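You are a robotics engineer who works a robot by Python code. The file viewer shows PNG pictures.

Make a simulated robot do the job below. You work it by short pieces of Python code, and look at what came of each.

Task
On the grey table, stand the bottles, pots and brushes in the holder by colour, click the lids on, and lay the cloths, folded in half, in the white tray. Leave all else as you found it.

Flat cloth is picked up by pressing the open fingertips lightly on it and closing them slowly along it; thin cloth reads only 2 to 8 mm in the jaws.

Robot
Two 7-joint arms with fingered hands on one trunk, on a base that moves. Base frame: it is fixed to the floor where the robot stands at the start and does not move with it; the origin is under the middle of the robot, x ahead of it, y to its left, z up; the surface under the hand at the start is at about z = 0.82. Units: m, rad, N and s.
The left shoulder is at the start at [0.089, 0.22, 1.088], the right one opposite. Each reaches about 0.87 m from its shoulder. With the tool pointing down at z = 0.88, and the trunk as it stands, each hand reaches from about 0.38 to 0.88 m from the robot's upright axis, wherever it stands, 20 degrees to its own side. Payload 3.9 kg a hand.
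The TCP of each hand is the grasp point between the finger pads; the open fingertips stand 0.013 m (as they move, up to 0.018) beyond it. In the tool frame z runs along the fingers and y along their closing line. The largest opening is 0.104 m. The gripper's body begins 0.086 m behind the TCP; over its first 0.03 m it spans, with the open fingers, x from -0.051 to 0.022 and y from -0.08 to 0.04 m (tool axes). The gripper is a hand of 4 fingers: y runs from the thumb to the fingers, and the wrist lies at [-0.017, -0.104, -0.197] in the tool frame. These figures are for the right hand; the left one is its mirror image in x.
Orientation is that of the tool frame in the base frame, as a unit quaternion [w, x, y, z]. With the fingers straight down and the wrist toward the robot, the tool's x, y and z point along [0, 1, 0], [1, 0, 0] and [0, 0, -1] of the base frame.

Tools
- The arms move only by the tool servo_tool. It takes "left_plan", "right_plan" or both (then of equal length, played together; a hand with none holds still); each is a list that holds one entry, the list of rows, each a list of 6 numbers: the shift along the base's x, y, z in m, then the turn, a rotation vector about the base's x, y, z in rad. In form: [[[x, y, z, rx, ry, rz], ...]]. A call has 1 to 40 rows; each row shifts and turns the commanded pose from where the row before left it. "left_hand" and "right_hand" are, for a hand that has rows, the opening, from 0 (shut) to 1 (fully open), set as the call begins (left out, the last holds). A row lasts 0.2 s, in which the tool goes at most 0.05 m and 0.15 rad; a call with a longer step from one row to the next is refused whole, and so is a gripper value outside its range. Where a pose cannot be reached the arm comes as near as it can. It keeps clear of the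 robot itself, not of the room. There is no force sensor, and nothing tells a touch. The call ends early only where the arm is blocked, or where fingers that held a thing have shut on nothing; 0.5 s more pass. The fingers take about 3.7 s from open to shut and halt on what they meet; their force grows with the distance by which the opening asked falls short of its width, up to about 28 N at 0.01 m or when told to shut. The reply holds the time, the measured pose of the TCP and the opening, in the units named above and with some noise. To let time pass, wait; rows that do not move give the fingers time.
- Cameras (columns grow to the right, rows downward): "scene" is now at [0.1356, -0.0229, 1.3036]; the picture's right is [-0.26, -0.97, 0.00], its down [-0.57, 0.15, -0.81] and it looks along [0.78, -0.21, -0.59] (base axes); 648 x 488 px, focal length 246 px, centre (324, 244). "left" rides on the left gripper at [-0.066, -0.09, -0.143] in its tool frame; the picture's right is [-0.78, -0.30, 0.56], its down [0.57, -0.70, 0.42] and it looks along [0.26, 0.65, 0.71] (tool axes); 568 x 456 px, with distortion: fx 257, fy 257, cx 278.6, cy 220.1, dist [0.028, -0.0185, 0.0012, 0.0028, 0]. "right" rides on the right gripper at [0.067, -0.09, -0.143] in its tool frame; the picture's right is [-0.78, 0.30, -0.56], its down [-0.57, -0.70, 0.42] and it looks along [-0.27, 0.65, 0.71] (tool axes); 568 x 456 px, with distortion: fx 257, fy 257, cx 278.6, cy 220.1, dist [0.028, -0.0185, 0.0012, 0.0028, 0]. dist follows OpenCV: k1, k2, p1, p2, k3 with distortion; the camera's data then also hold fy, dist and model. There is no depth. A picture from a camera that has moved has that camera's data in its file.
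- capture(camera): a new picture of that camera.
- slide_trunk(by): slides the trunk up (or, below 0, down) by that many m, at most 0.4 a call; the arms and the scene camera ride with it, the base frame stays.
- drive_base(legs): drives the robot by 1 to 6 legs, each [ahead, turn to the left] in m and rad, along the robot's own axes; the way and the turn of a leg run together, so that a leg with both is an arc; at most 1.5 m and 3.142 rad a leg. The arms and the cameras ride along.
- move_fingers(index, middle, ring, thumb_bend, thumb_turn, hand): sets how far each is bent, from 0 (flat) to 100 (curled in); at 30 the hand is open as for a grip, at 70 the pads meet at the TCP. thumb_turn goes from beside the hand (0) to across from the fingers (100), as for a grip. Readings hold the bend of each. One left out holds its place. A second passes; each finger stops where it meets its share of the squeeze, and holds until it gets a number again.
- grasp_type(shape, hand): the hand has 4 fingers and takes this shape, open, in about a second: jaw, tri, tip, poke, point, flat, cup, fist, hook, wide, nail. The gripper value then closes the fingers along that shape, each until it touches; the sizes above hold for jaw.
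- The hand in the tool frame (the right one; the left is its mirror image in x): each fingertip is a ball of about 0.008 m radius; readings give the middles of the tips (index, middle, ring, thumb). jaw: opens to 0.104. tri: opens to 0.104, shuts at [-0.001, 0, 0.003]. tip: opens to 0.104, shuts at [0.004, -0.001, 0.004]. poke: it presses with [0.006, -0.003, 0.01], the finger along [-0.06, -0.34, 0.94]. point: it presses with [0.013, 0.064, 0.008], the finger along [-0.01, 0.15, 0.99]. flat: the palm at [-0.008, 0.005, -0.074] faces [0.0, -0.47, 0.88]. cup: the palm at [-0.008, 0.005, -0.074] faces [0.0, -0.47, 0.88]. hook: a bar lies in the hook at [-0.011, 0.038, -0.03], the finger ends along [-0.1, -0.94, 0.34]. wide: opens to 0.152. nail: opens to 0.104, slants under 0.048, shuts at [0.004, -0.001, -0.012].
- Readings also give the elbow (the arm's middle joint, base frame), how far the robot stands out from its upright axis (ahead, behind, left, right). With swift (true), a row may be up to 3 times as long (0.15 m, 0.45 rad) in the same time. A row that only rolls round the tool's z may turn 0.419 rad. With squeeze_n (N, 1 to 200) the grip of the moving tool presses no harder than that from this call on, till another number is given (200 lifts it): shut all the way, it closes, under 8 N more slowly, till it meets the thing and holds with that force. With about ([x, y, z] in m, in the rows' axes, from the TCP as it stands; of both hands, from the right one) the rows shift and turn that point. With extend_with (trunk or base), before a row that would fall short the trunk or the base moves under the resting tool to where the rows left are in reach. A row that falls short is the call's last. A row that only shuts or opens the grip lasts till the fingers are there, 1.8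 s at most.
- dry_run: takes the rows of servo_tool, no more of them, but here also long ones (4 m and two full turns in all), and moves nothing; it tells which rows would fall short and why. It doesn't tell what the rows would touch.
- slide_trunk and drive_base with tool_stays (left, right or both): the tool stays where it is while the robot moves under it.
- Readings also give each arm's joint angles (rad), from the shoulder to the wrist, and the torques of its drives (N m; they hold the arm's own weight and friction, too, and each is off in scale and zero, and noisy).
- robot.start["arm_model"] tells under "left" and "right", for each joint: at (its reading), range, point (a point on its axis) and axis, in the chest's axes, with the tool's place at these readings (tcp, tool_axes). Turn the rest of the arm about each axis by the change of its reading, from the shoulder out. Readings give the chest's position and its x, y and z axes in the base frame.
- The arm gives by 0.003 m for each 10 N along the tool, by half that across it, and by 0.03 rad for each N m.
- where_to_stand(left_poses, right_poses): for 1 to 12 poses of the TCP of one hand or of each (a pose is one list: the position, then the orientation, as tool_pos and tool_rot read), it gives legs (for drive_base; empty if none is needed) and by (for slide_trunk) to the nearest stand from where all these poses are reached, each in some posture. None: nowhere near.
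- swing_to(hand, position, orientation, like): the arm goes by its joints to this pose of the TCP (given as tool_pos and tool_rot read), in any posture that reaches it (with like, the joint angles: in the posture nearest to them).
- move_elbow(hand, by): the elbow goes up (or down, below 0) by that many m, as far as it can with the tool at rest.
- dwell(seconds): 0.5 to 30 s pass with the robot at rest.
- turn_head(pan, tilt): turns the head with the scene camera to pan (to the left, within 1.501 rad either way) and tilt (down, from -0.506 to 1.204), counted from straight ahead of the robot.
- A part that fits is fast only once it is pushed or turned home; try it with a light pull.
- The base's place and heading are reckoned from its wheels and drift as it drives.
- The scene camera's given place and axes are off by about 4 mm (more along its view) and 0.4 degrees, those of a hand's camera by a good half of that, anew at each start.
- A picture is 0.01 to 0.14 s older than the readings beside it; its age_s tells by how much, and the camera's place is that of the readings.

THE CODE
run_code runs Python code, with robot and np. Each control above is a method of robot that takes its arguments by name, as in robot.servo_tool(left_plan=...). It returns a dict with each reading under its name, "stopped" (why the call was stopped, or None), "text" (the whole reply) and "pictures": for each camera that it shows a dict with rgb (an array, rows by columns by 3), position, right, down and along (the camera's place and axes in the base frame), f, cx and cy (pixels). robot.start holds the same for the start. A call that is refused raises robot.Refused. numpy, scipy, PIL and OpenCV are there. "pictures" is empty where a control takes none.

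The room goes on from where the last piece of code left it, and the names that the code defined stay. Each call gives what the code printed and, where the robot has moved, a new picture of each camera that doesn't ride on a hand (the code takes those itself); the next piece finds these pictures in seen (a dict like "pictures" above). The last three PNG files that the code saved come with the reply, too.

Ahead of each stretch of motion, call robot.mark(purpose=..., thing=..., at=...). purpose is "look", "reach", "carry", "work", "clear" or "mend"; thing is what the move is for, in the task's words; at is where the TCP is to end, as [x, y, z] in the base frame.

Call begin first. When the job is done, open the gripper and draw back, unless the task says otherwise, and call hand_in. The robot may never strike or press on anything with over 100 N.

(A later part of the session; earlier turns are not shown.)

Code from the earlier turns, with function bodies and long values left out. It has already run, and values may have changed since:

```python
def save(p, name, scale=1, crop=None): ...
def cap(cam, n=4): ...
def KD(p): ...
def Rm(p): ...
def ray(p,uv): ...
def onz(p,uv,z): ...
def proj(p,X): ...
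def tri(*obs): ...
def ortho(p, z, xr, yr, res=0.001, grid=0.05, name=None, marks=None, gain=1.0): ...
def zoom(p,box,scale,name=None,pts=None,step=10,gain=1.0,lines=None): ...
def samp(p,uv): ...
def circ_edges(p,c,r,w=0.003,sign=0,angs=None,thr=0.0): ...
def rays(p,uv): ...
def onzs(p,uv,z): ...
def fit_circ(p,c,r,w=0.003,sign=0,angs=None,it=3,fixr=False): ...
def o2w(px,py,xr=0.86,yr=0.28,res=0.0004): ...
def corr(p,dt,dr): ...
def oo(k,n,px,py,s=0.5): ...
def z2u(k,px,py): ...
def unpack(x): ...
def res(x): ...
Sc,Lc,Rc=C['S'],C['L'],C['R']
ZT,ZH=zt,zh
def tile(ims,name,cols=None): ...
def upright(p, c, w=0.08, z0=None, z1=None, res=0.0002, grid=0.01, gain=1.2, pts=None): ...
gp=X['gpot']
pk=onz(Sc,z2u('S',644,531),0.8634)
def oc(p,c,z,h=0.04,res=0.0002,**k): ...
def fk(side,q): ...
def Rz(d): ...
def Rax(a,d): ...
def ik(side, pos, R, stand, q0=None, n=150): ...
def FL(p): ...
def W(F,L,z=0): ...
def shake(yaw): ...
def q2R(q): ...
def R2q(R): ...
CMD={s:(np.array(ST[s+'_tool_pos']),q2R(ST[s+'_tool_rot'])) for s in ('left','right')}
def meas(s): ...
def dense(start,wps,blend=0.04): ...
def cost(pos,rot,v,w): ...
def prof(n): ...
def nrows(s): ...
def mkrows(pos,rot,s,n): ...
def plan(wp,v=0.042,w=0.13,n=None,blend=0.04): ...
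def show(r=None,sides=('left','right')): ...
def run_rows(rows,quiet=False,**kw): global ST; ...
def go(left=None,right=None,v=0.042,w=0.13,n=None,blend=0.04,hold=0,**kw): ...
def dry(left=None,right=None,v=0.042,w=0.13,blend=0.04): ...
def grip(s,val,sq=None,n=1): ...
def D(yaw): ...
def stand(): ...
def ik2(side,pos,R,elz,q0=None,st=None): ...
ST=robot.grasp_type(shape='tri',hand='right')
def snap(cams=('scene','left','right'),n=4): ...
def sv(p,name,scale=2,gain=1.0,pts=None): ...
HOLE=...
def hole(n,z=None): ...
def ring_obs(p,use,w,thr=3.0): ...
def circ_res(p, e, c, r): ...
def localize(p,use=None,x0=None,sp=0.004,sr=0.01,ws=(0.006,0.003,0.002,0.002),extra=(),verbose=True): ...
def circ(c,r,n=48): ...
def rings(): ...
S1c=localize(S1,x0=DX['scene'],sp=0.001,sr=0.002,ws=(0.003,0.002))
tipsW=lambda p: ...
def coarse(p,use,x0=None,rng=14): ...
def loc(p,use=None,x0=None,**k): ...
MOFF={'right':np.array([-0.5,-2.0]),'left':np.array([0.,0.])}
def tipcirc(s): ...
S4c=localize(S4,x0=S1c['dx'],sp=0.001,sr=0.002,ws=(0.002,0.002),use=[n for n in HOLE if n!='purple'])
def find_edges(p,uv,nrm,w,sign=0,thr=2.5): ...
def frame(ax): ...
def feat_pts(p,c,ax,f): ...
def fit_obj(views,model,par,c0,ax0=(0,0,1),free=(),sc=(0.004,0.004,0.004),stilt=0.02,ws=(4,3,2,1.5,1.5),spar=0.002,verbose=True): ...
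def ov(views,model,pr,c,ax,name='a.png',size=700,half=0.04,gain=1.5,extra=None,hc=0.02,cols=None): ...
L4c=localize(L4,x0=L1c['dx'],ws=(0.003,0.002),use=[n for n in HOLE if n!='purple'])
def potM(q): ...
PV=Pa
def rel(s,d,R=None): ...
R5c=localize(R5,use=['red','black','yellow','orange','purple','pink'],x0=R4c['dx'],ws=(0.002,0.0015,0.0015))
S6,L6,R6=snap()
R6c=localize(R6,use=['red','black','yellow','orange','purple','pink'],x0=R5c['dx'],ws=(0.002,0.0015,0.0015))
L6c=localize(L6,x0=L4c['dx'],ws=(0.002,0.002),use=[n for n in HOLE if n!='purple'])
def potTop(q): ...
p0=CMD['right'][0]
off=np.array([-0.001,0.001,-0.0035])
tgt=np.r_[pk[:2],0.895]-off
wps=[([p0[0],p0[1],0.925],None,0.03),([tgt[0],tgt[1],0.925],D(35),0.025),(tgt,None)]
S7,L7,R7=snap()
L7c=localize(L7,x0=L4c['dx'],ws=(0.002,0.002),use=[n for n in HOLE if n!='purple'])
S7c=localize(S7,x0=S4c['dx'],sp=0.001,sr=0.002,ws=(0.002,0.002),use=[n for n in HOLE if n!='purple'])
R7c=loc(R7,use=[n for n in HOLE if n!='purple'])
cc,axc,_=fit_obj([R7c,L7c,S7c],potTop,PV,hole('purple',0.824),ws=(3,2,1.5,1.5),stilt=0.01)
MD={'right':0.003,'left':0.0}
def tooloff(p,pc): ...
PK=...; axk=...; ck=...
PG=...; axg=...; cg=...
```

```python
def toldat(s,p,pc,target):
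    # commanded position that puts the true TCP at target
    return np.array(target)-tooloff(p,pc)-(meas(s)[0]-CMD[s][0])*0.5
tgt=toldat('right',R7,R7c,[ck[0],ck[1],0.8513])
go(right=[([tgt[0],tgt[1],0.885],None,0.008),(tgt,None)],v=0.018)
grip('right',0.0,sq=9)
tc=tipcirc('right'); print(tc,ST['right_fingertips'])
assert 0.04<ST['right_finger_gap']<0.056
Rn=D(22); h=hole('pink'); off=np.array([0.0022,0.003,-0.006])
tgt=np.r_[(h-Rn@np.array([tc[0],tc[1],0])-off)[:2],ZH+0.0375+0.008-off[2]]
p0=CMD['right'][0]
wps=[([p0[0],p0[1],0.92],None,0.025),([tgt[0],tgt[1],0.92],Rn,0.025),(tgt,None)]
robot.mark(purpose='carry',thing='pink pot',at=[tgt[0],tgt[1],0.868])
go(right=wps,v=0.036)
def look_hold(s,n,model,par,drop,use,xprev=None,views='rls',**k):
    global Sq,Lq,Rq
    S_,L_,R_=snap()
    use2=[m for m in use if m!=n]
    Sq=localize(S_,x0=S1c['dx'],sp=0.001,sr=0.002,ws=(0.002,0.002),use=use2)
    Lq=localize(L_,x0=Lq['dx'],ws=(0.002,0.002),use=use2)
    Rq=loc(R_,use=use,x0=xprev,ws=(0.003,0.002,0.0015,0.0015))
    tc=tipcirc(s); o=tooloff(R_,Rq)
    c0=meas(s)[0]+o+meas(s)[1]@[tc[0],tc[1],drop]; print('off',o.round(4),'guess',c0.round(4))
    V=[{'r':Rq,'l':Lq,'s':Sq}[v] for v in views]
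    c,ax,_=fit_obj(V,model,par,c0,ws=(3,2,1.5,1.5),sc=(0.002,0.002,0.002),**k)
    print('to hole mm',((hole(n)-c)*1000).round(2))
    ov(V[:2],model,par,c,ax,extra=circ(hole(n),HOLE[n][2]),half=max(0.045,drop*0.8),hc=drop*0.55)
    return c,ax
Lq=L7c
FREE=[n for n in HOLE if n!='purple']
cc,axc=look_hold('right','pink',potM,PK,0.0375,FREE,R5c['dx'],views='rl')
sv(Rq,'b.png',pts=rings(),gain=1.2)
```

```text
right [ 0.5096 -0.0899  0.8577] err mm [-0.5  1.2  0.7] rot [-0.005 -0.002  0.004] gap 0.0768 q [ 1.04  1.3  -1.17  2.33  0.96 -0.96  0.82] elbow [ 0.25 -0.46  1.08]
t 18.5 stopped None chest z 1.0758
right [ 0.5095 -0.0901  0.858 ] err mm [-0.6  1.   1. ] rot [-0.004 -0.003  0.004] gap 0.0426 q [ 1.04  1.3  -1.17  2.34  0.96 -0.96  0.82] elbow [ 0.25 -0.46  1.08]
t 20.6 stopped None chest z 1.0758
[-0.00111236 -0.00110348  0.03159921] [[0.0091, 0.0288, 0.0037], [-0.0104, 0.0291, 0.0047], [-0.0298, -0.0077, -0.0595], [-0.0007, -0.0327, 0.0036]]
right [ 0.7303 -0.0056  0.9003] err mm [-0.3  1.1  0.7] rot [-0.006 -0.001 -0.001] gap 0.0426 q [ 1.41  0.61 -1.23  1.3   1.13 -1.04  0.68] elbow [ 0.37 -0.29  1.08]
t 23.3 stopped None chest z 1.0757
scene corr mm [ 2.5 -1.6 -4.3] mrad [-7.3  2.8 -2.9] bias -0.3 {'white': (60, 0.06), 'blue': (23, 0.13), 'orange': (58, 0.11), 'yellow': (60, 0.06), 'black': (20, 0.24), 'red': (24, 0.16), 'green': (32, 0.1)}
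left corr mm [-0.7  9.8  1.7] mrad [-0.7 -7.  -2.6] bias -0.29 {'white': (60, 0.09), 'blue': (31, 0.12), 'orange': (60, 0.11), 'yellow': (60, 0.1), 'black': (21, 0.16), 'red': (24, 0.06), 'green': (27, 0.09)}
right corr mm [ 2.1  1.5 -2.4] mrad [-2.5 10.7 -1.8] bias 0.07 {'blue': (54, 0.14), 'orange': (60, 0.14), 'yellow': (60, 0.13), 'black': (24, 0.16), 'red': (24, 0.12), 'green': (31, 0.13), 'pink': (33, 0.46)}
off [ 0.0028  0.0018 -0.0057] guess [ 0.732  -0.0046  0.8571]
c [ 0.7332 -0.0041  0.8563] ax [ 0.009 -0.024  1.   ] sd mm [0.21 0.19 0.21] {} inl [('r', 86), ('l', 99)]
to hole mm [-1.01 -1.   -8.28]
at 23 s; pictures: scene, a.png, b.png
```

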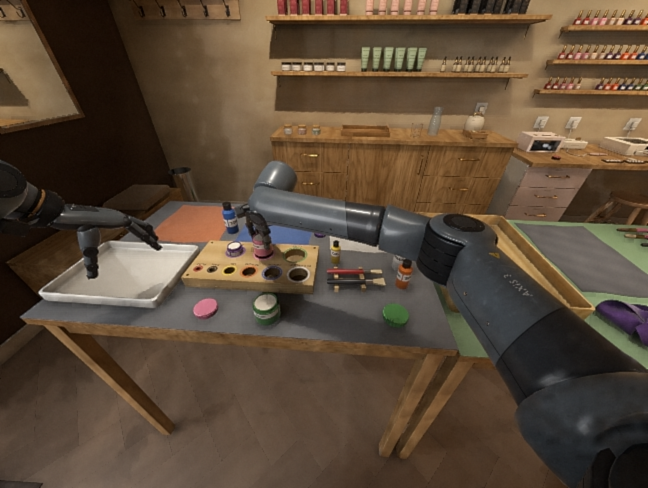

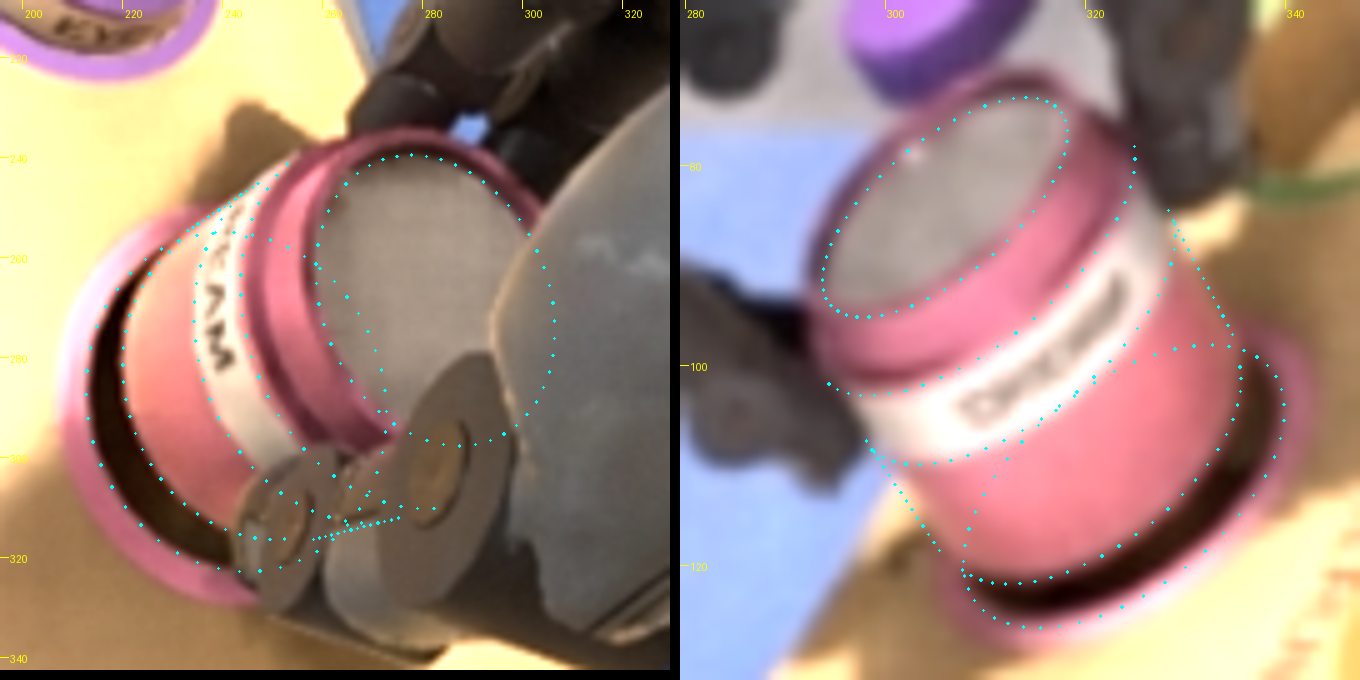

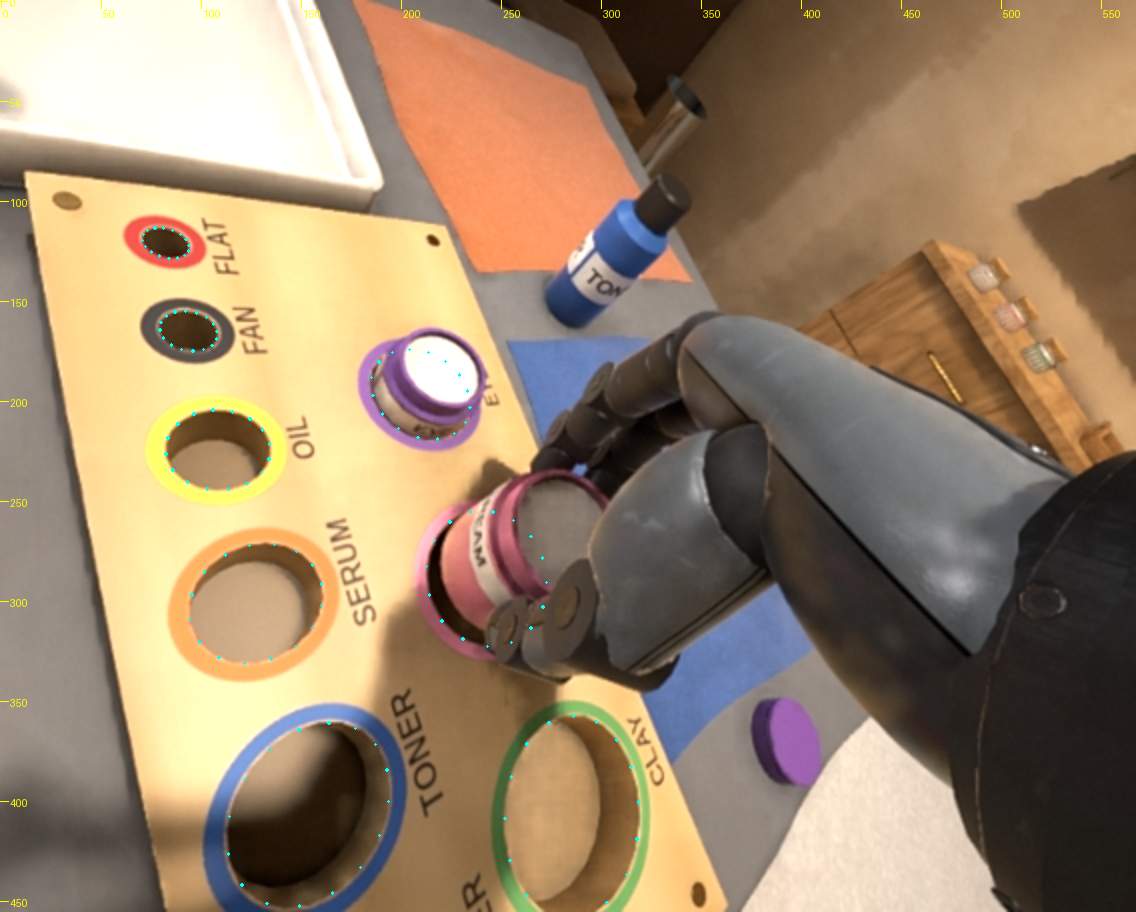

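```python
go(right=[rel('right',[-0.0008,-0.0008,-0.004])+(0.001,),rel('right',[-0.0008,-0.0006,-0.0315])],v=0.007)
def check_in(n,model,par,c,ax,hc=0.035,half=0.045,use=None):
    global Lq,Rq
    L_,R_=snap(('left','right'))
    use=[m for m in (use or FREE) if m!=n]
    Lq=localize(L_,x0=Lq['dx'],ws=(0.002,0.002),use=use,verbose=False); Rq=localize(R_,x0=Rq['dx'],ws=(0.002,0.0015),use=use,verbose=False)
    c,ax,_=fit_obj([Rq,Lq],model,par,c,ax,ws=(3,2,1.5),stilt=0.01)
    print('to hole mm',((hole(n)-c)*1000).round(2)); ov([Rq,Lq],model,par,c,ax,hc=hc,half=half)
    return c,ax
check_in('pink',potTop,PK,hole('pink',0.825),axc)
```

```text
right [ 0.7299 -0.0065  0.868 ] err mm [ 0.1  0.8 -0.1] rot [-0.006 -0.001 -0.001] gap 0.0426 q [ 1.36  0.6  -1.25  1.3   1.08 -0.99  0.7 ] elbow [ 0.37 -0.29  1.06]
t 25.0 stopped None chest z 1.0756
c [ 0.7328 -0.0056  0.8236] ax [ 0.013 -0.025  1.   ] sd mm [0.47 0.42 0.31] {} inl [('r', 30), ('l', 54)]
to hole mm [-0.59  0.43 24.44]
at 25 s; pictures: scene, a.png
```

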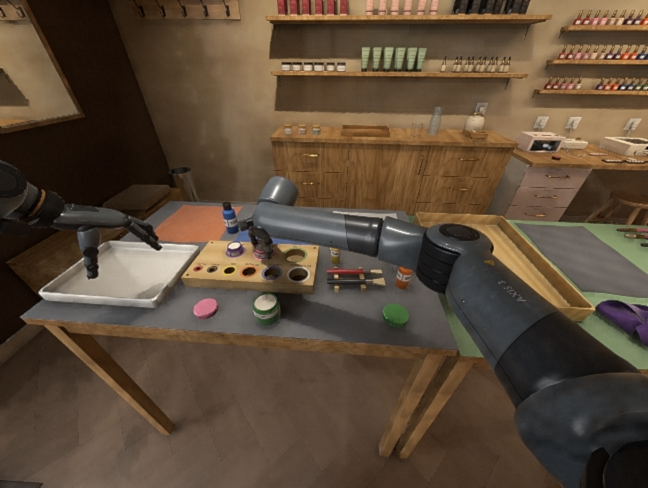

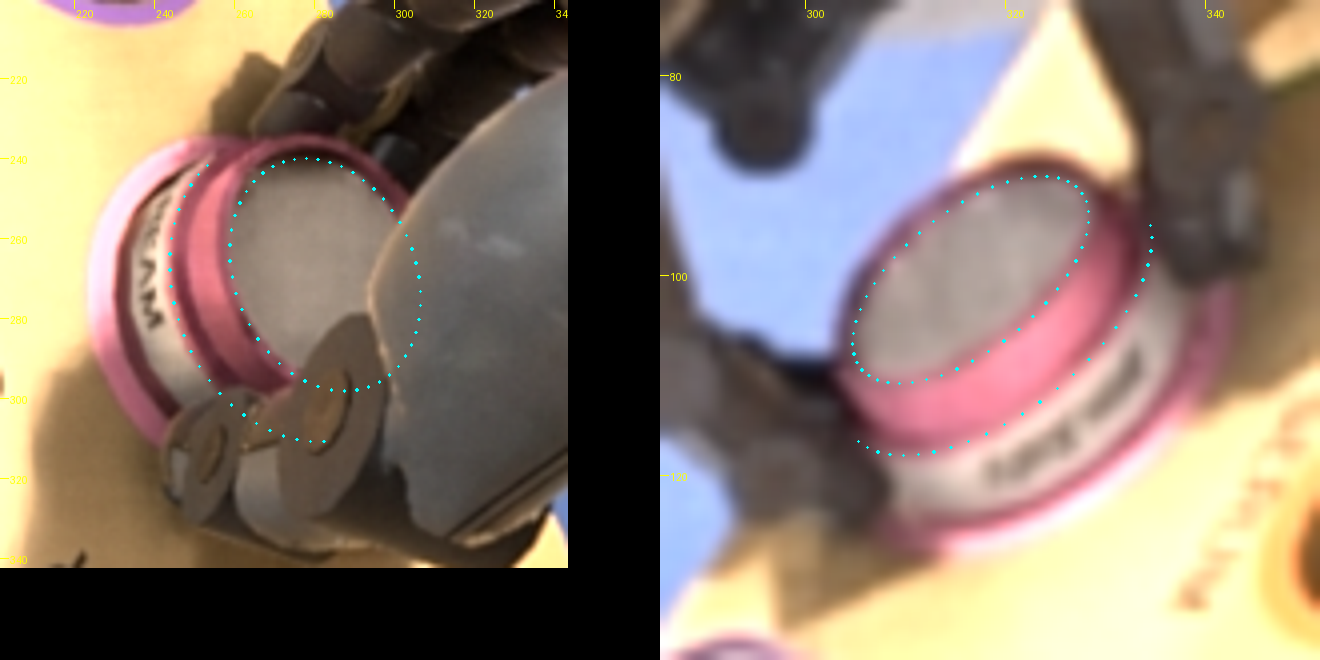

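```python
def release(s,val,thing,rows=3):
    robot.mark(purpose='clear',thing=thing,at=(CMD[s][0]+[0,0,0.05]).tolist())
    run_rows({s:np.zeros((1,6))},quiet=True,**{s+'_hand':val})
release('right',0.62,'pink pot')
FREE.remove('pink')
p0=CMD['right'][0]; off=np.array([0.001,0.001,-0.006])
tgt=np.r_[cg[:2],0.893]-off
robot.mark(purpose='reach',thing='green pot',at=[tgt[0],tgt[1],0.857])
go(right=[([p0[0],p0[1],0.915],None,0.025),([tgt[0],tgt[1],0.915],D(35),0.015),(tgt,None)],right_hand=0.8)
def look(s='right',use=None,x0=None):
    global Sq,Lq,Rq,Rraw,Lraw
    S_,Lraw,Rraw=snap(); use=use or FREE
    Sq=localize(S_,x0=S1c['dx'],sp=0.001,sr=0.002,ws=(0.002,0.002),use=use)
    if s=='right':
        Lq=localize(Lraw,x0=Lq['dx'],ws=(0.002,0.002),use=use)
        Rq=loc(Rraw,use=use,x0=Rq['dx'] if x0 is None else x0,ws=(0.004,0.003,0.002,0.002)); print('off',tooloff(Rraw,Rq).round(4))
look(x0=R7c['dx'])
cg2,_,_=fit_obj([Rq,Lq,Sq],potM,PG,cg,sc=(0.003,0.003,0.0005),stilt=0.003,ws=(3,2,1.5,1.5))
ov([Rq,Lq],potM,PG,cg2,np.array([0,0,1.]),gain=1.2); sv(Rq,'b.png',pts=rings(),gain=1.2)
```

```text
right [0.5304 0.0039 0.8992] err mm [-1.2  0.9  0.2] rot [-0.004  0.002 -0.002] gap 0.0842 q [ 1.24  0.99 -1.18  2.17  1.   -1.14  0.93] elbow [ 0.32 -0.39  1.07]
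t 28.4 stopped None chest z 1.0746
scene corr mm [ 2.6 -1.5 -4.4] mrad [-7.2  2.6 -2.9] bias -0.23 {'yellow': (60, 0.08), 'black': (21, 0.43), 'red': (24, 0.25)}
left corr mm [-0.6  9.8  2.7] mrad [ 0.1 -4.7 -1.2] bias -0.28 {'white': (34, 0.16), 'blue': (49, 0.1), 'orange': (60, 0.08), 'yellow': (60, 0.11), 'black': (24, 0.11), 'red': (24, 0.11), 'green': (44, 0.08)}
right corr mm [-0.6  0.  -2.4] mrad [-3.9  6.1 -2.5] bias -0.24 {'white': (41, 0.1), 'orange': (20, 0.14), 'yellow': (35, 0.05), 'black': (20, 0.25), 'red': (24, 0.1), 'green': (12, 0.13)}
off [ 0.0006  0.0005 -0.0053]
c [0.5323 0.0038 0.8141] ax [ 0.004 -0.002  1.   ] sd mm [0.12 0.12 0.15] {} inl [('r', 117), ('l', 108), ('s', 105)]
at 28 s; pictures: scene, a.png, b.png
```

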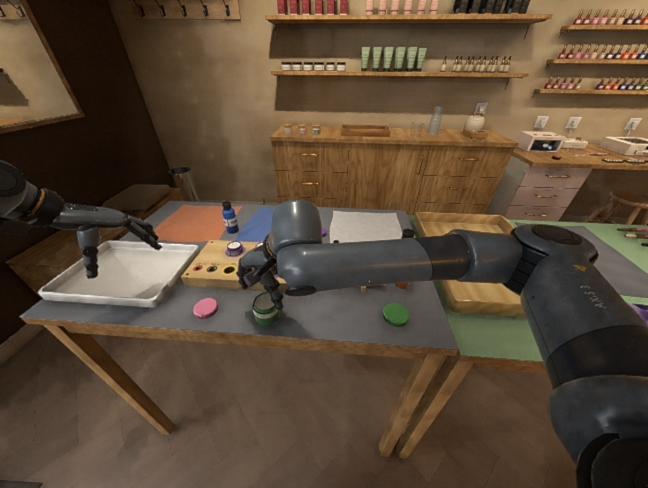

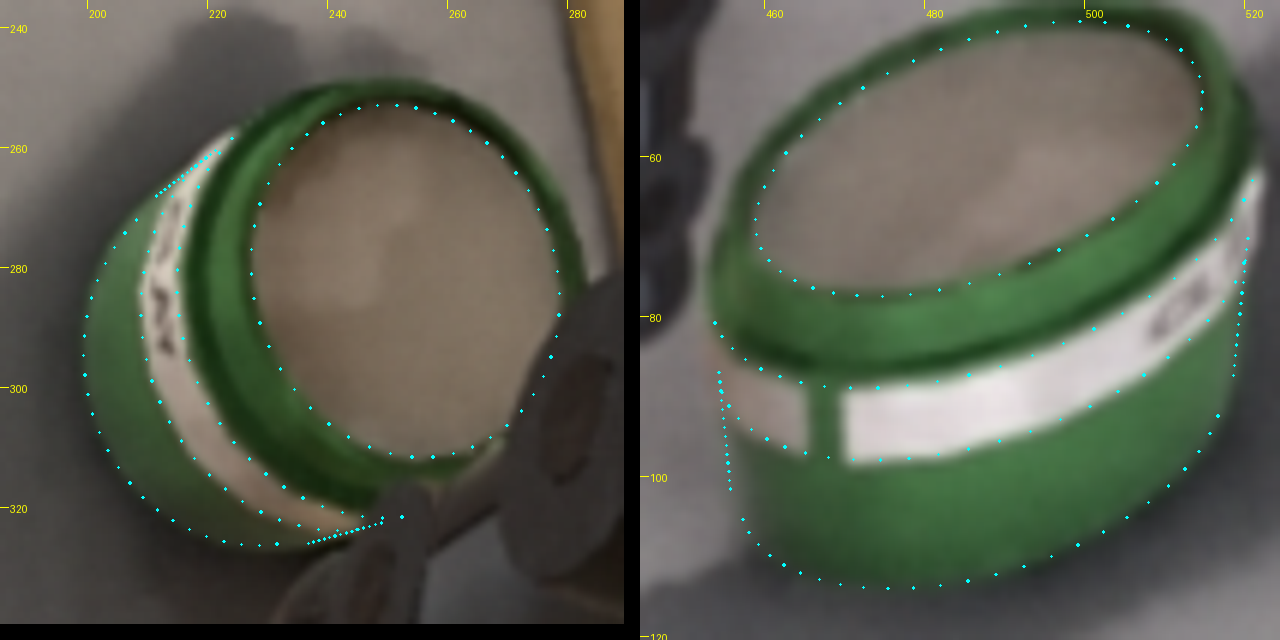

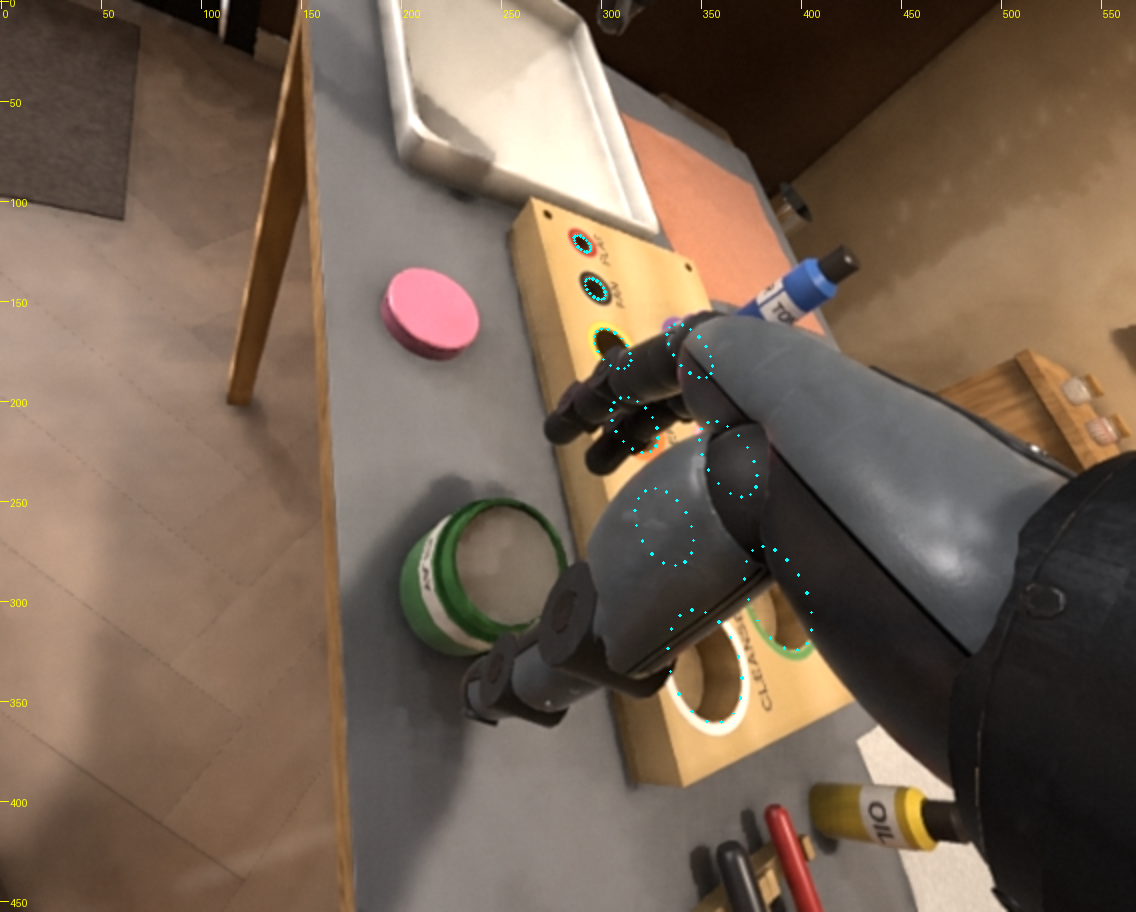

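```python
tgt=toldat('right',Rraw,Rq,[cg2[0],cg2[1],0.8513])
go(right=[([tgt[0],tgt[1],0.885],None,0.008),(tgt,None)],v=0.018)
grip('right',0.0,sq=9)
tc=tipcirc('right'); print(tc,ST['right_fingertips'])
assert 0.044<ST['right_finger_gap']<0.06
Rn=D(15); h=hole('green'); off=np.array([0.0033,0.0015,-0.006])
tgt=np.r_[(h-Rn@np.array([tc[0],tc[1],0])-off)[:2],ZH+0.038+0.008-off[2]]
p0=CMD['right'][0]
wps=[([p0[0],p0[1],0.917],None,0.025),([tgt[0],tgt[1],0.917],Rn,0.02),(tgt,None)]
robot.mark(purpose='carry',thing='green pot',at=[tgt[0],tgt[1],0.868])
go(right=wps,v=0.036)
cc,axc=look_hold('right','green',potM,PG,0.038,FREE,Rq['dx'],views='rl')
sv(Rq,'b.png',pts=rings(),gain=1.2)
```

```text
right [0.5319 0.0035 0.857 ] err mm [-0.4  0.6  0.5] rot [-0.003  0.004 -0.002] gap 0.0842 q [ 1.18  0.97 -1.25  2.14  0.89 -1.08  0.95] elbow [ 0.32 -0.39  1.05]
t 29.7 stopped None chest z 1.0756
right [0.5322 0.0035 0.8565] err mm [-0.1  0.6  0. ] rot [-0.001  0.003 -0.002] gap 0.0506 q [ 1.18  0.96 -1.25  2.14  0.89 -1.08  0.95] elbow [ 0.32 -0.39  1.05]
t 31.8 stopped None chest z 1.0756
[-0.00234287 -0.00090452  0.03493713] [[0.0094, 0.032, 0.0036], [-0.0119, 0.0327, 0.0045], [-0.0298, -0.0067, -0.0582], [0.0008, -0.0357, 0.0032]]
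right [ 0.699  -0.0904  0.9002] err mm [ 0.1 -0.2  0.1] rot [-0.005  0.004  0.004] gap 0.0499 q [ 1.31  0.89 -1.2   1.61  1.08 -1.08  0.82] elbow [ 0.34 -0.37  1.08]
t 34.1 stopped None chest z 1.0743
scene corr mm [ 2.8 -1.5 -4.4] mrad [-7.6  2.6 -2.7] bias -0.27 {'white': (48, 0.1), 'blue': (43, 0.13), 'orange': (57, 0.07), 'yellow': (60, 0.08), 'black': (21, 0.34), 'red': (24, 0.17)}
left corr mm [-1.2  9.5  2.8] mrad [ 1.3 -6.4 -1.3] bias -0.26 {'white': (54, 0.12), 'blue': (49, 0.15), 'orange': (60, 0.09), 'yellow': (60, 0.12), 'black': (23, 0.12), 'red': (24, 0.05)}
right corr mm [ 1.7 -0.1 -2.6] mrad [ 0.6  9.5 -2. ] bias 0.03 {'white': (60, 0.24), 'blue': (60, 0.15), 'orange': (60, 0.13), 'yellow': (60, 0.13), 'black': (24, 0.11), 'red': (24, 0.24), 'green': (28, 0.19)}
off [ 0.0026  0.0003 -0.0059] guess [ 0.7012 -0.0928  0.8564]
c [ 0.7008 -0.0895  0.8575] ax [ 0.008 -0.02   1.   ] sd mm [0.19 0.16 0.17] {} inl [('r', 91), ('l', 122)]
to hole mm [ 1.15 -1.61 -9.41]
at 34 s; pictures: scene, a.png, b.png
```

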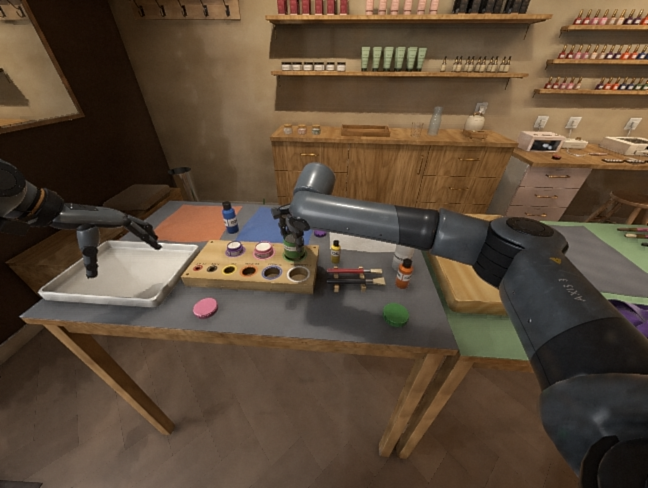

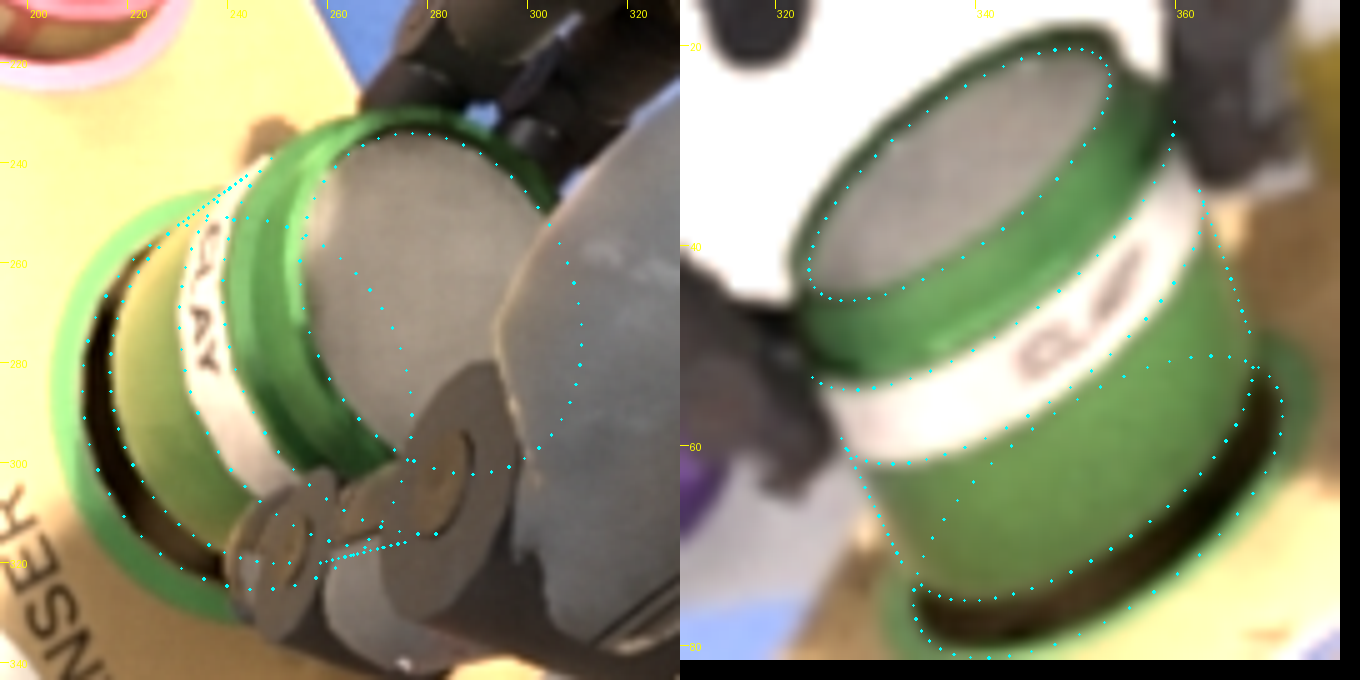

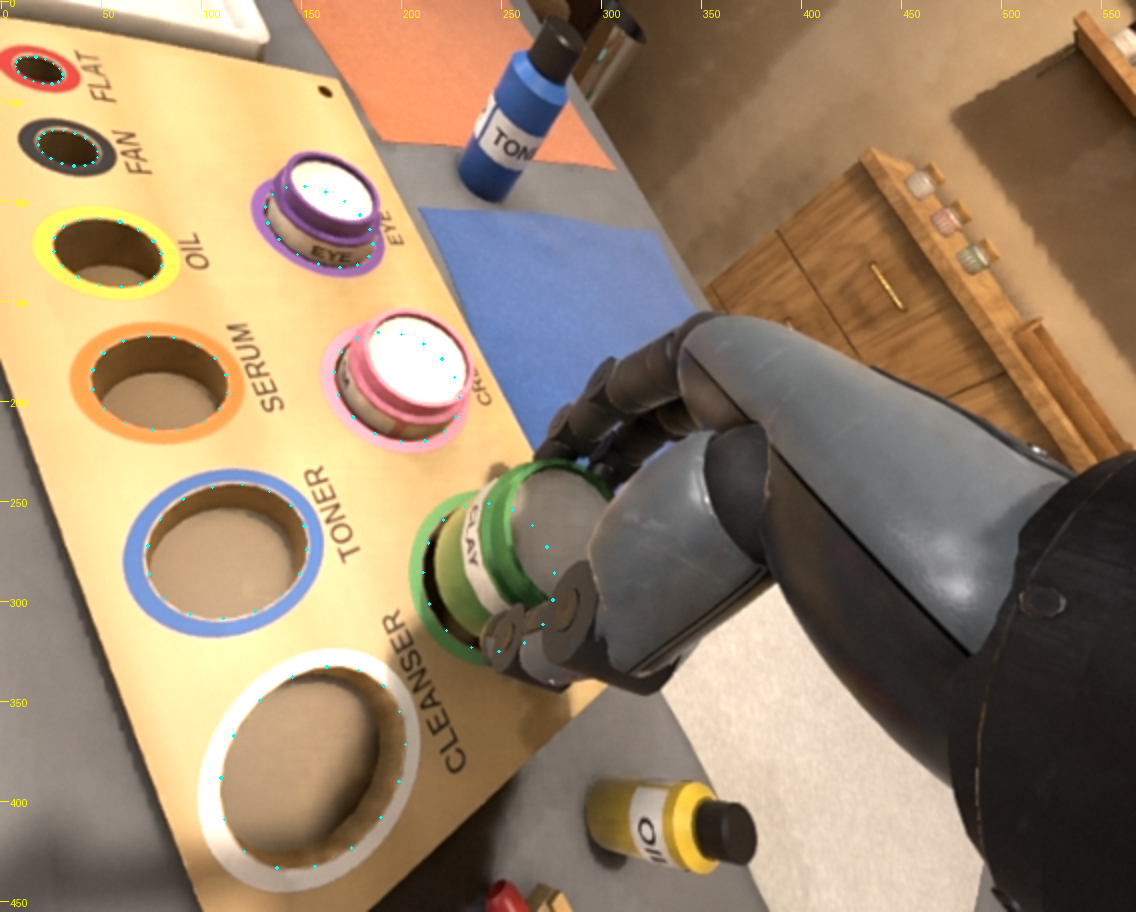

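```python
Rg=Rq
go(right=[rel('right',[0.0012,-0.0018,-0.004])+(0.001,),rel('right',[0.0011,-0.0016,-0.032])],v=0.007)
check_in('green',potTop,PG,hole('green',0.825),axc)
def botM(q): return [('c',q['rb'],0.0,'near'),('s',q['r'],0.003,q['hs']),('c',q['r']+0.0002,q['h1'],'near',-1),('c',q['r']+0.0002,q['h2'],'near',1),('c',q['rc'],q['H'],'far',1),('s',q['rc'],q['hc']+0.005,q['H'],1),('c',q['rc'],q['hc'],'near',1)]
BO=dict(r=0.0135,rb=0.013,hs=0.052,h1=0.031,h2=0.05,rc=0.0085,H=0.075,hc=0.061)
co,axo,BO=fit_obj([Rg,Rc,Lc],botM,BO,[0.679,-0.2085,ZT],free=[k for k in BO if k!='hs'],sc=(0.003,0.003,0.0005),stilt=0.003,ws=(3,2,1.5,1.5))
ov([Rg,Rc,Lc],botM,BO,co,axo,'b.png',size=500,half=0.05,hc=0.04,gain=1.2)
```

```text
right [ 0.6998 -0.0915  0.8687] err mm [-0.2  0.3  0.6] rot [-0.005  0.004  0.004] gap 0.0499 q [ 1.26  0.87 -1.22  1.59  1.02 -1.04  0.84] elbow [ 0.34 -0.37  1.06]
t 35.8 stopped None chest z 1.0743
c [ 0.7014 -0.0906  0.8259] ax [ 0.014 -0.025  1.   ] sd mm [0.39 0.36 0.23] {} inl [('r', 37), ('l', 59)]
to hole mm [ 0.59 -0.61 22.12]
c [ 0.68   -0.209   0.8137] ax [0.002 0.    1.   ] sd mm [0.15 0.17 0.38] {'r': np.float64(13.08), 'rb': np.float64(12.51), 'h1': np.float64(31.23), 'h2': np.float64(49.96), 'rc': np.float64(8.52), 'H': np.float64(74.37), 'hc': np.float64(60.56)} inl [('r', 89), ('r', 132), ('l', 119)]
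at 36 s; pictures: scene, a.png, b.png
```

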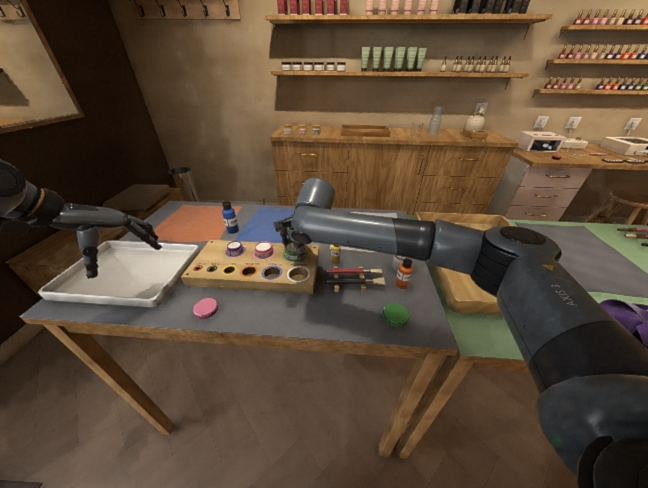

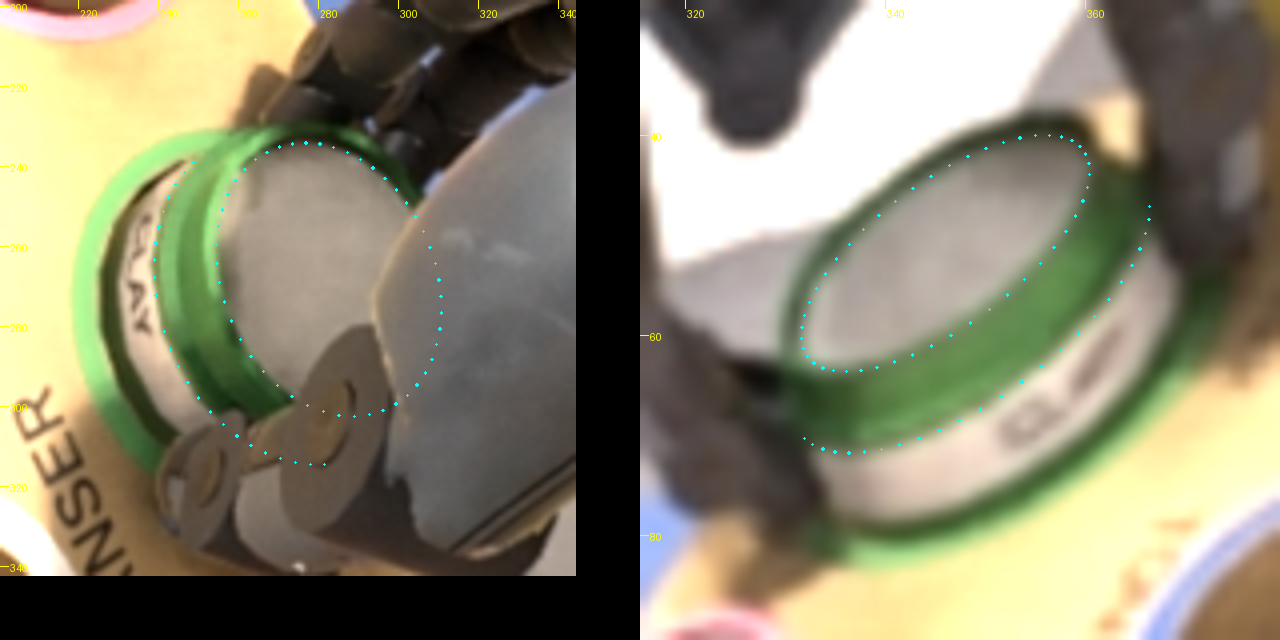

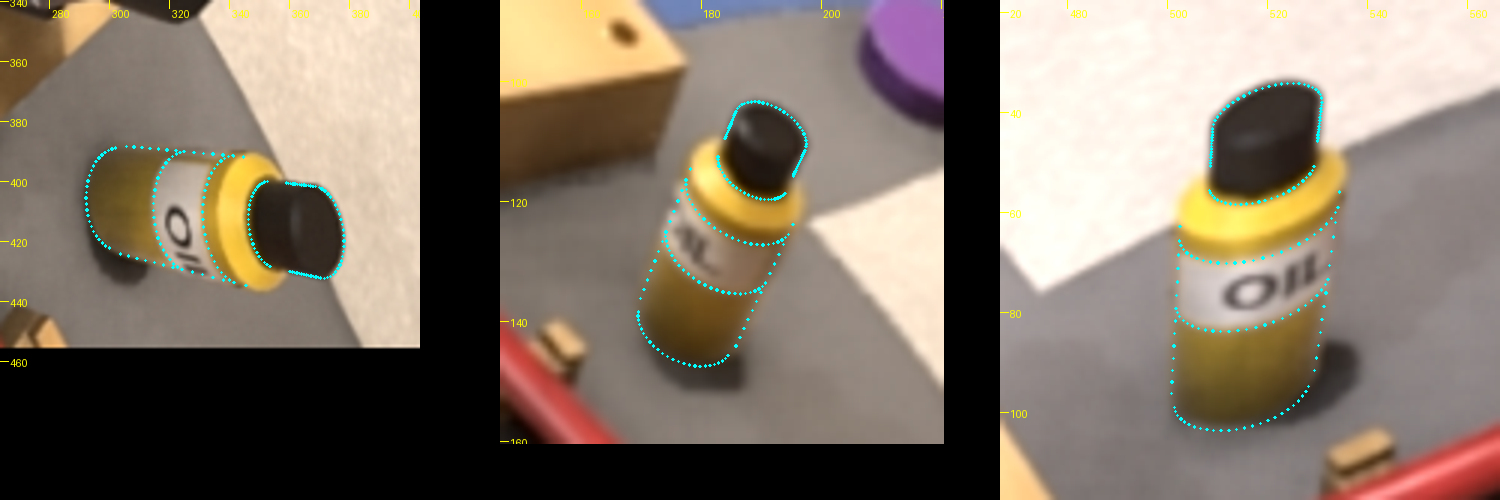

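```python
release('right',0.68,'green pot')
FREE.remove('green')
p0=CMD['right'][0]; off=np.array([0.002,-0.001,-0.006])
tgt=np.r_[co[:2],0.915]-off
robot.mark(purpose='reach',thing='oil bottle (yellow)',at=[tgt[0],tgt[1],0.87])
run_rows({'right':np.array([[0,0,0.012,0,0,0],[0,0,0.02,0,0,0]])},quiet=True) if False else None
go(right=[([p0[0],p0[1],0.928],None,0.025),([tgt[0],tgt[1],0.928],None,0.01),(tgt,None)],v=0.036)
look()
co2,_,_=fit_obj([Rq,Lq,Sq],botM,BO,co,sc=(0.003,0.003,0.0005),stilt=0.003,ws=(3,2,1.5,1.5))
ov([Rq,Sq],botM,BO,co2,np.array([0,0,1.]),gain=1.2,half=0.05,hc=0.04); sv(Rq,'b.png',pts=rings(),gain=1.2)
```

```text
right [ 0.6776 -0.2089  0.9217] err mm [-0.4 -0.9  0.7] rot [-0.003 -0.     0.004] gap 0.0723 q [ 1.21  1.2  -1.09  1.75  1.22 -1.03  0.64] elbow [ 0.28 -0.44  1.09]
t 39.1 stopped None chest z 1.0756
scene corr mm [ 2.6 -1.5 -4.3] mrad [-7.8  2.8 -2.4] bias -0.3 {'white': (60, 0.06), 'blue': (44, 0.11), 'orange': (60, 0.11), 'yellow': (60, 0.06), 'black': (20, 0.26), 'red': (24, 0.18)}
left corr mm [-0.8  9.7  2.4] mrad [-0.  -6.  -1.7] bias -0.28 {'white': (60, 0.09), 'blue': (50, 0.13), 'orange': (60, 0.07), 'yellow': (60, 0.11), 'black': (21, 0.15), 'red': (24, 0.06)}
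right corr mm [ 1.6 -1.2 -1.1] mrad [-2.6 11.7 -1.2] bias -0.09 {'white': (52, 0.13), 'blue': (39, 0.11), 'orange': (28, 0.08), 'yellow': (9, 0.14)}
off [ 0.0022 -0.0012 -0.0044]
c [ 0.6797 -0.2089  0.8144] ax [0.001 0.    1.   ] sd mm [0.16 0.16 0.19] {} inl [('r', 118), ('l', 66), ('s', 141)]
at 39 s; pictures: scene, a.png, b.png
```

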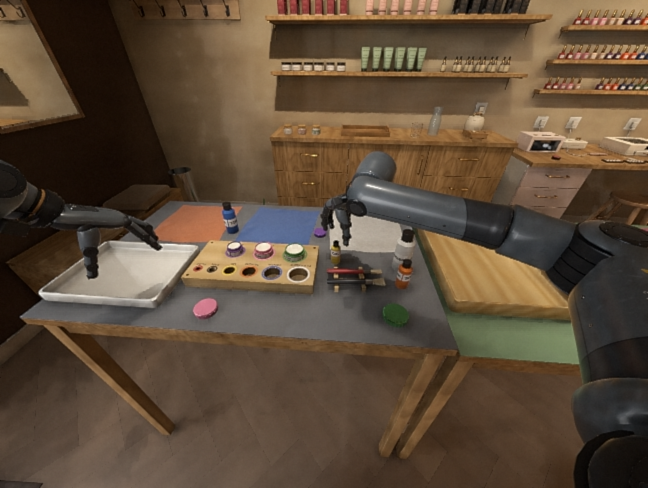

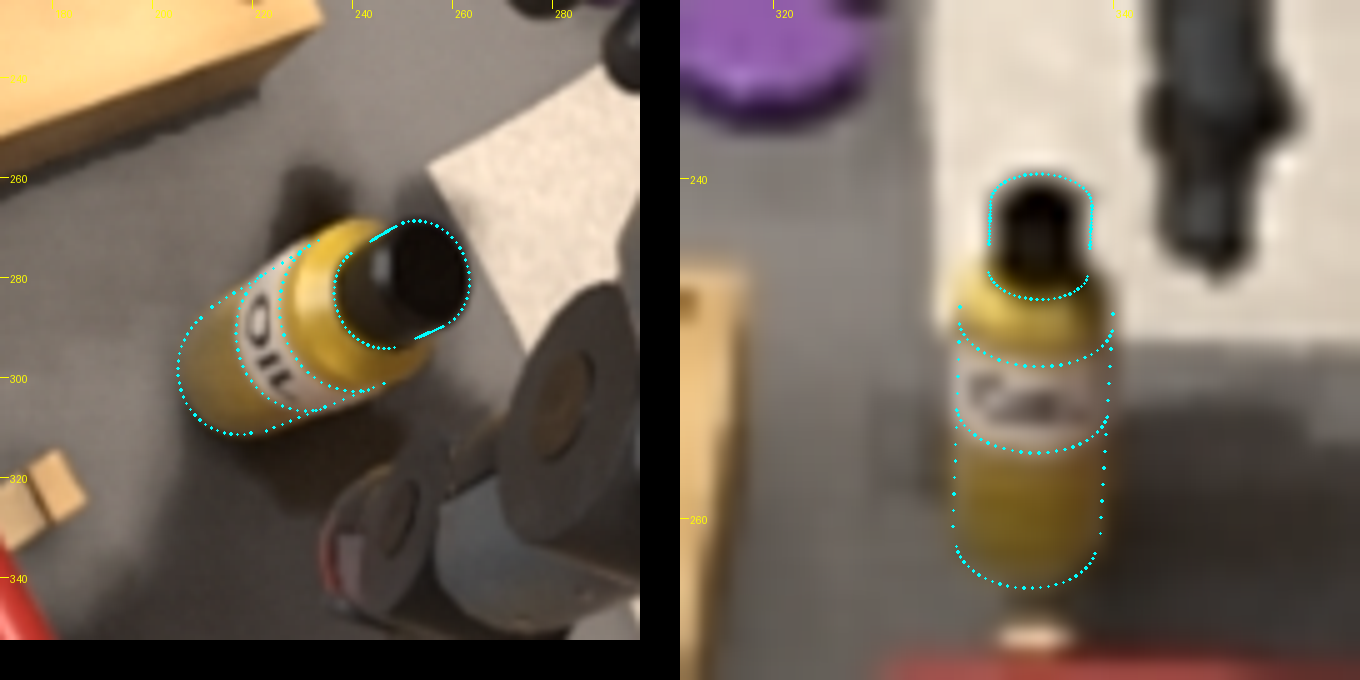

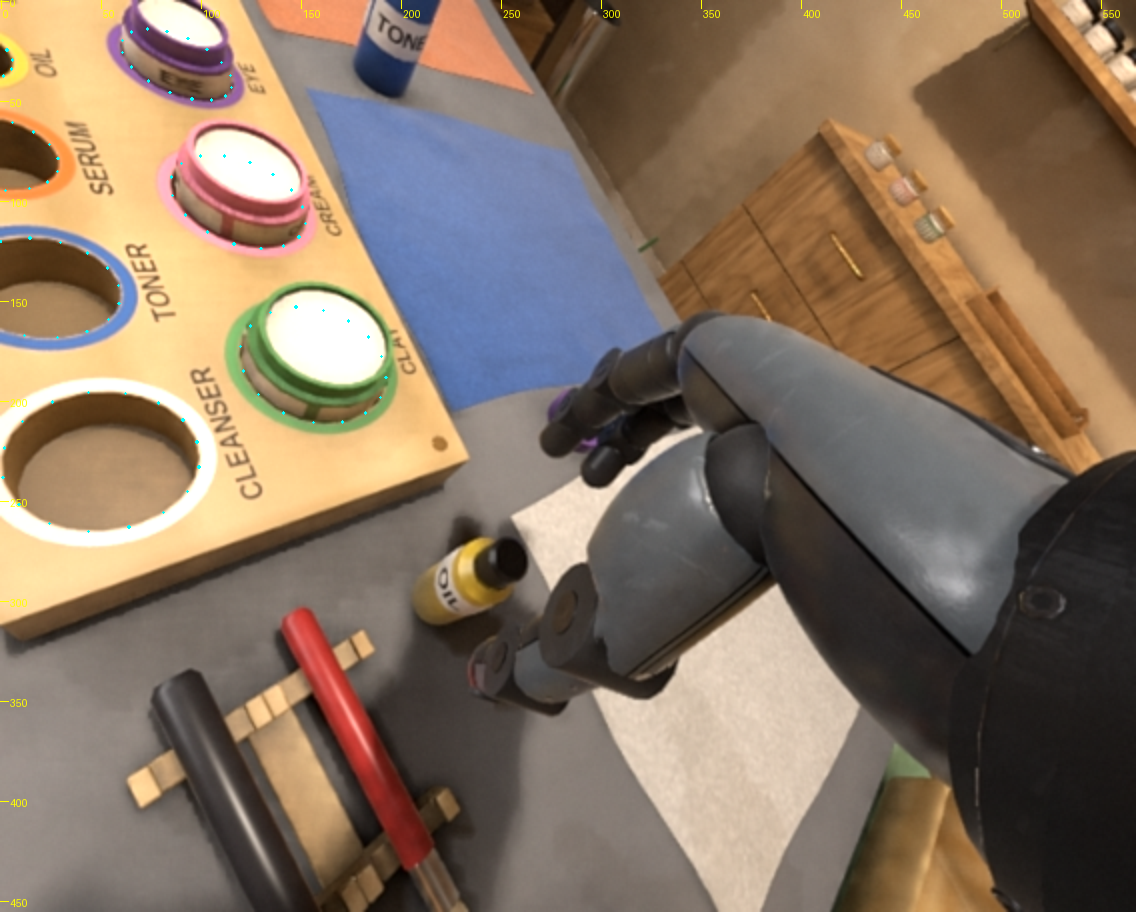

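```python
Rbr=Rq
tgt=toldat('right',Rraw,Rq,[co2[0],co2[1],0.863])
go(right=[([tgt[0],tgt[1],0.91],None,0.008),(tgt,None)],v=0.018,right_hand=0.45)
grip('right',0.0,sq=8)
tc=tipcirc('right'); print(tc,ST['right_fingertips'])
assert 0.014<ST['right_finger_gap']<0.03
R_=snap(('right',))[0]; zoom(R_,(190,190,340,350),5,'c.png',step=20,gain=1.5)
Rn=D(24); h=hole('yellow'); off=np.array([0.0012,0.0025,-0.006])
tgt=np.r_[(h-Rn@np.array([tc[0]*0.5,tc[1],0])-off)[:2],ZH+0.05+0.008-off[2]]
p0=CMD['right'][0]
wps=[([p0[0],p0[1],0.947],None,0.03),([tgt[0],tgt[1],0.947],Rn,0.03),(tgt,None)]
robot.mark(purpose='carry',thing='oil bottle (yellow)',at=[tgt[0],tgt[1],0.879])
go(right=wps,v=0.036)
cc,axc=look_hold('right','yellow',botM,BO,0.05,FREE,R5c['dx'],views='rl')
sv(Rq,'b.png',pts=rings(),gain=1.2)
```

```text
right [ 0.6776 -0.2072  0.8683] err mm [-0.1 -0.   1.2] rot [-0.004  0.001  0.004] gap 0.0458 q [ 1.14  1.17 -1.16  1.74  1.13 -0.94  0.69] elbow [ 0.28 -0.44  1.08]
t 40.5 stopped None chest z 1.0759
right [ 0.6776 -0.2073  0.8681] err mm [-0.1 -0.1  1. ] rot [-0.004  0.001  0.004] gap 0.0192 q [ 1.14  1.17 -1.16  1.74  1.13 -0.94  0.69] elbow [ 0.28 -0.44  1.08]
t 42.4 stopped None chest z 1.0759
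[-0.0014591   0.0002219   0.01956247] [[0.0086, 0.017, 0.0037], [-0.011, 0.0173, 0.0042], [-0.03, -0.0068, -0.0588], [-0.0002, -0.0193, 0.0027]]
right [0.678  0.0893 0.9121] err mm [-0.3  0.6  0. ] rot [ 0.002 -0.001 -0.001] gap 0.0186 q [ 1.47  0.5  -1.26  1.39  1.05 -1.11  0.87] elbow [ 0.38 -0.25  1.08]
t 45.6 stopped None chest z 1.0776
scene corr mm [ 2.6 -1.6 -4.3] mrad [-7.1  2.5 -3.2] bias -0.27 {'white': (60, 0.04), 'blue': (43, 0.13), 'orange': (34, 0.08), 'black': (19, 0.33), 'red': (23, 0.19)}
left corr mm [-1.1  9.7  2.2] mrad [ 0.  -6.8 -1.5] bias -0.28 {'white': (60, 0.08), 'blue': (49, 0.13), 'orange': (40, 0.08), 'black': (16, 0.1), 'red': (24, 0.05)}
right corr mm [ 0.4  3.4 -3.6] mrad [-7.3  5.3 -4.8] bias -0.12 {'blue': (34, 0.11), 'orange': (33, 0.1), 'yellow': (44, 0.16), 'black': (20, 0.14), 'red': (24, 0.05)}
off [ 0.0019  0.0027 -0.0062] guess [0.6807 0.0909 0.8559]
c [0.6808 0.0903 0.8596] ax [0.006 0.05  0.999] sd mm [0.19 0.16 0.21] {} inl [('r', 85), ('l', 124)]
to hole mm [ -0.85   0.34 -11.58]
at 46 s; pictures: scene, c.png, a.png, b.png
```

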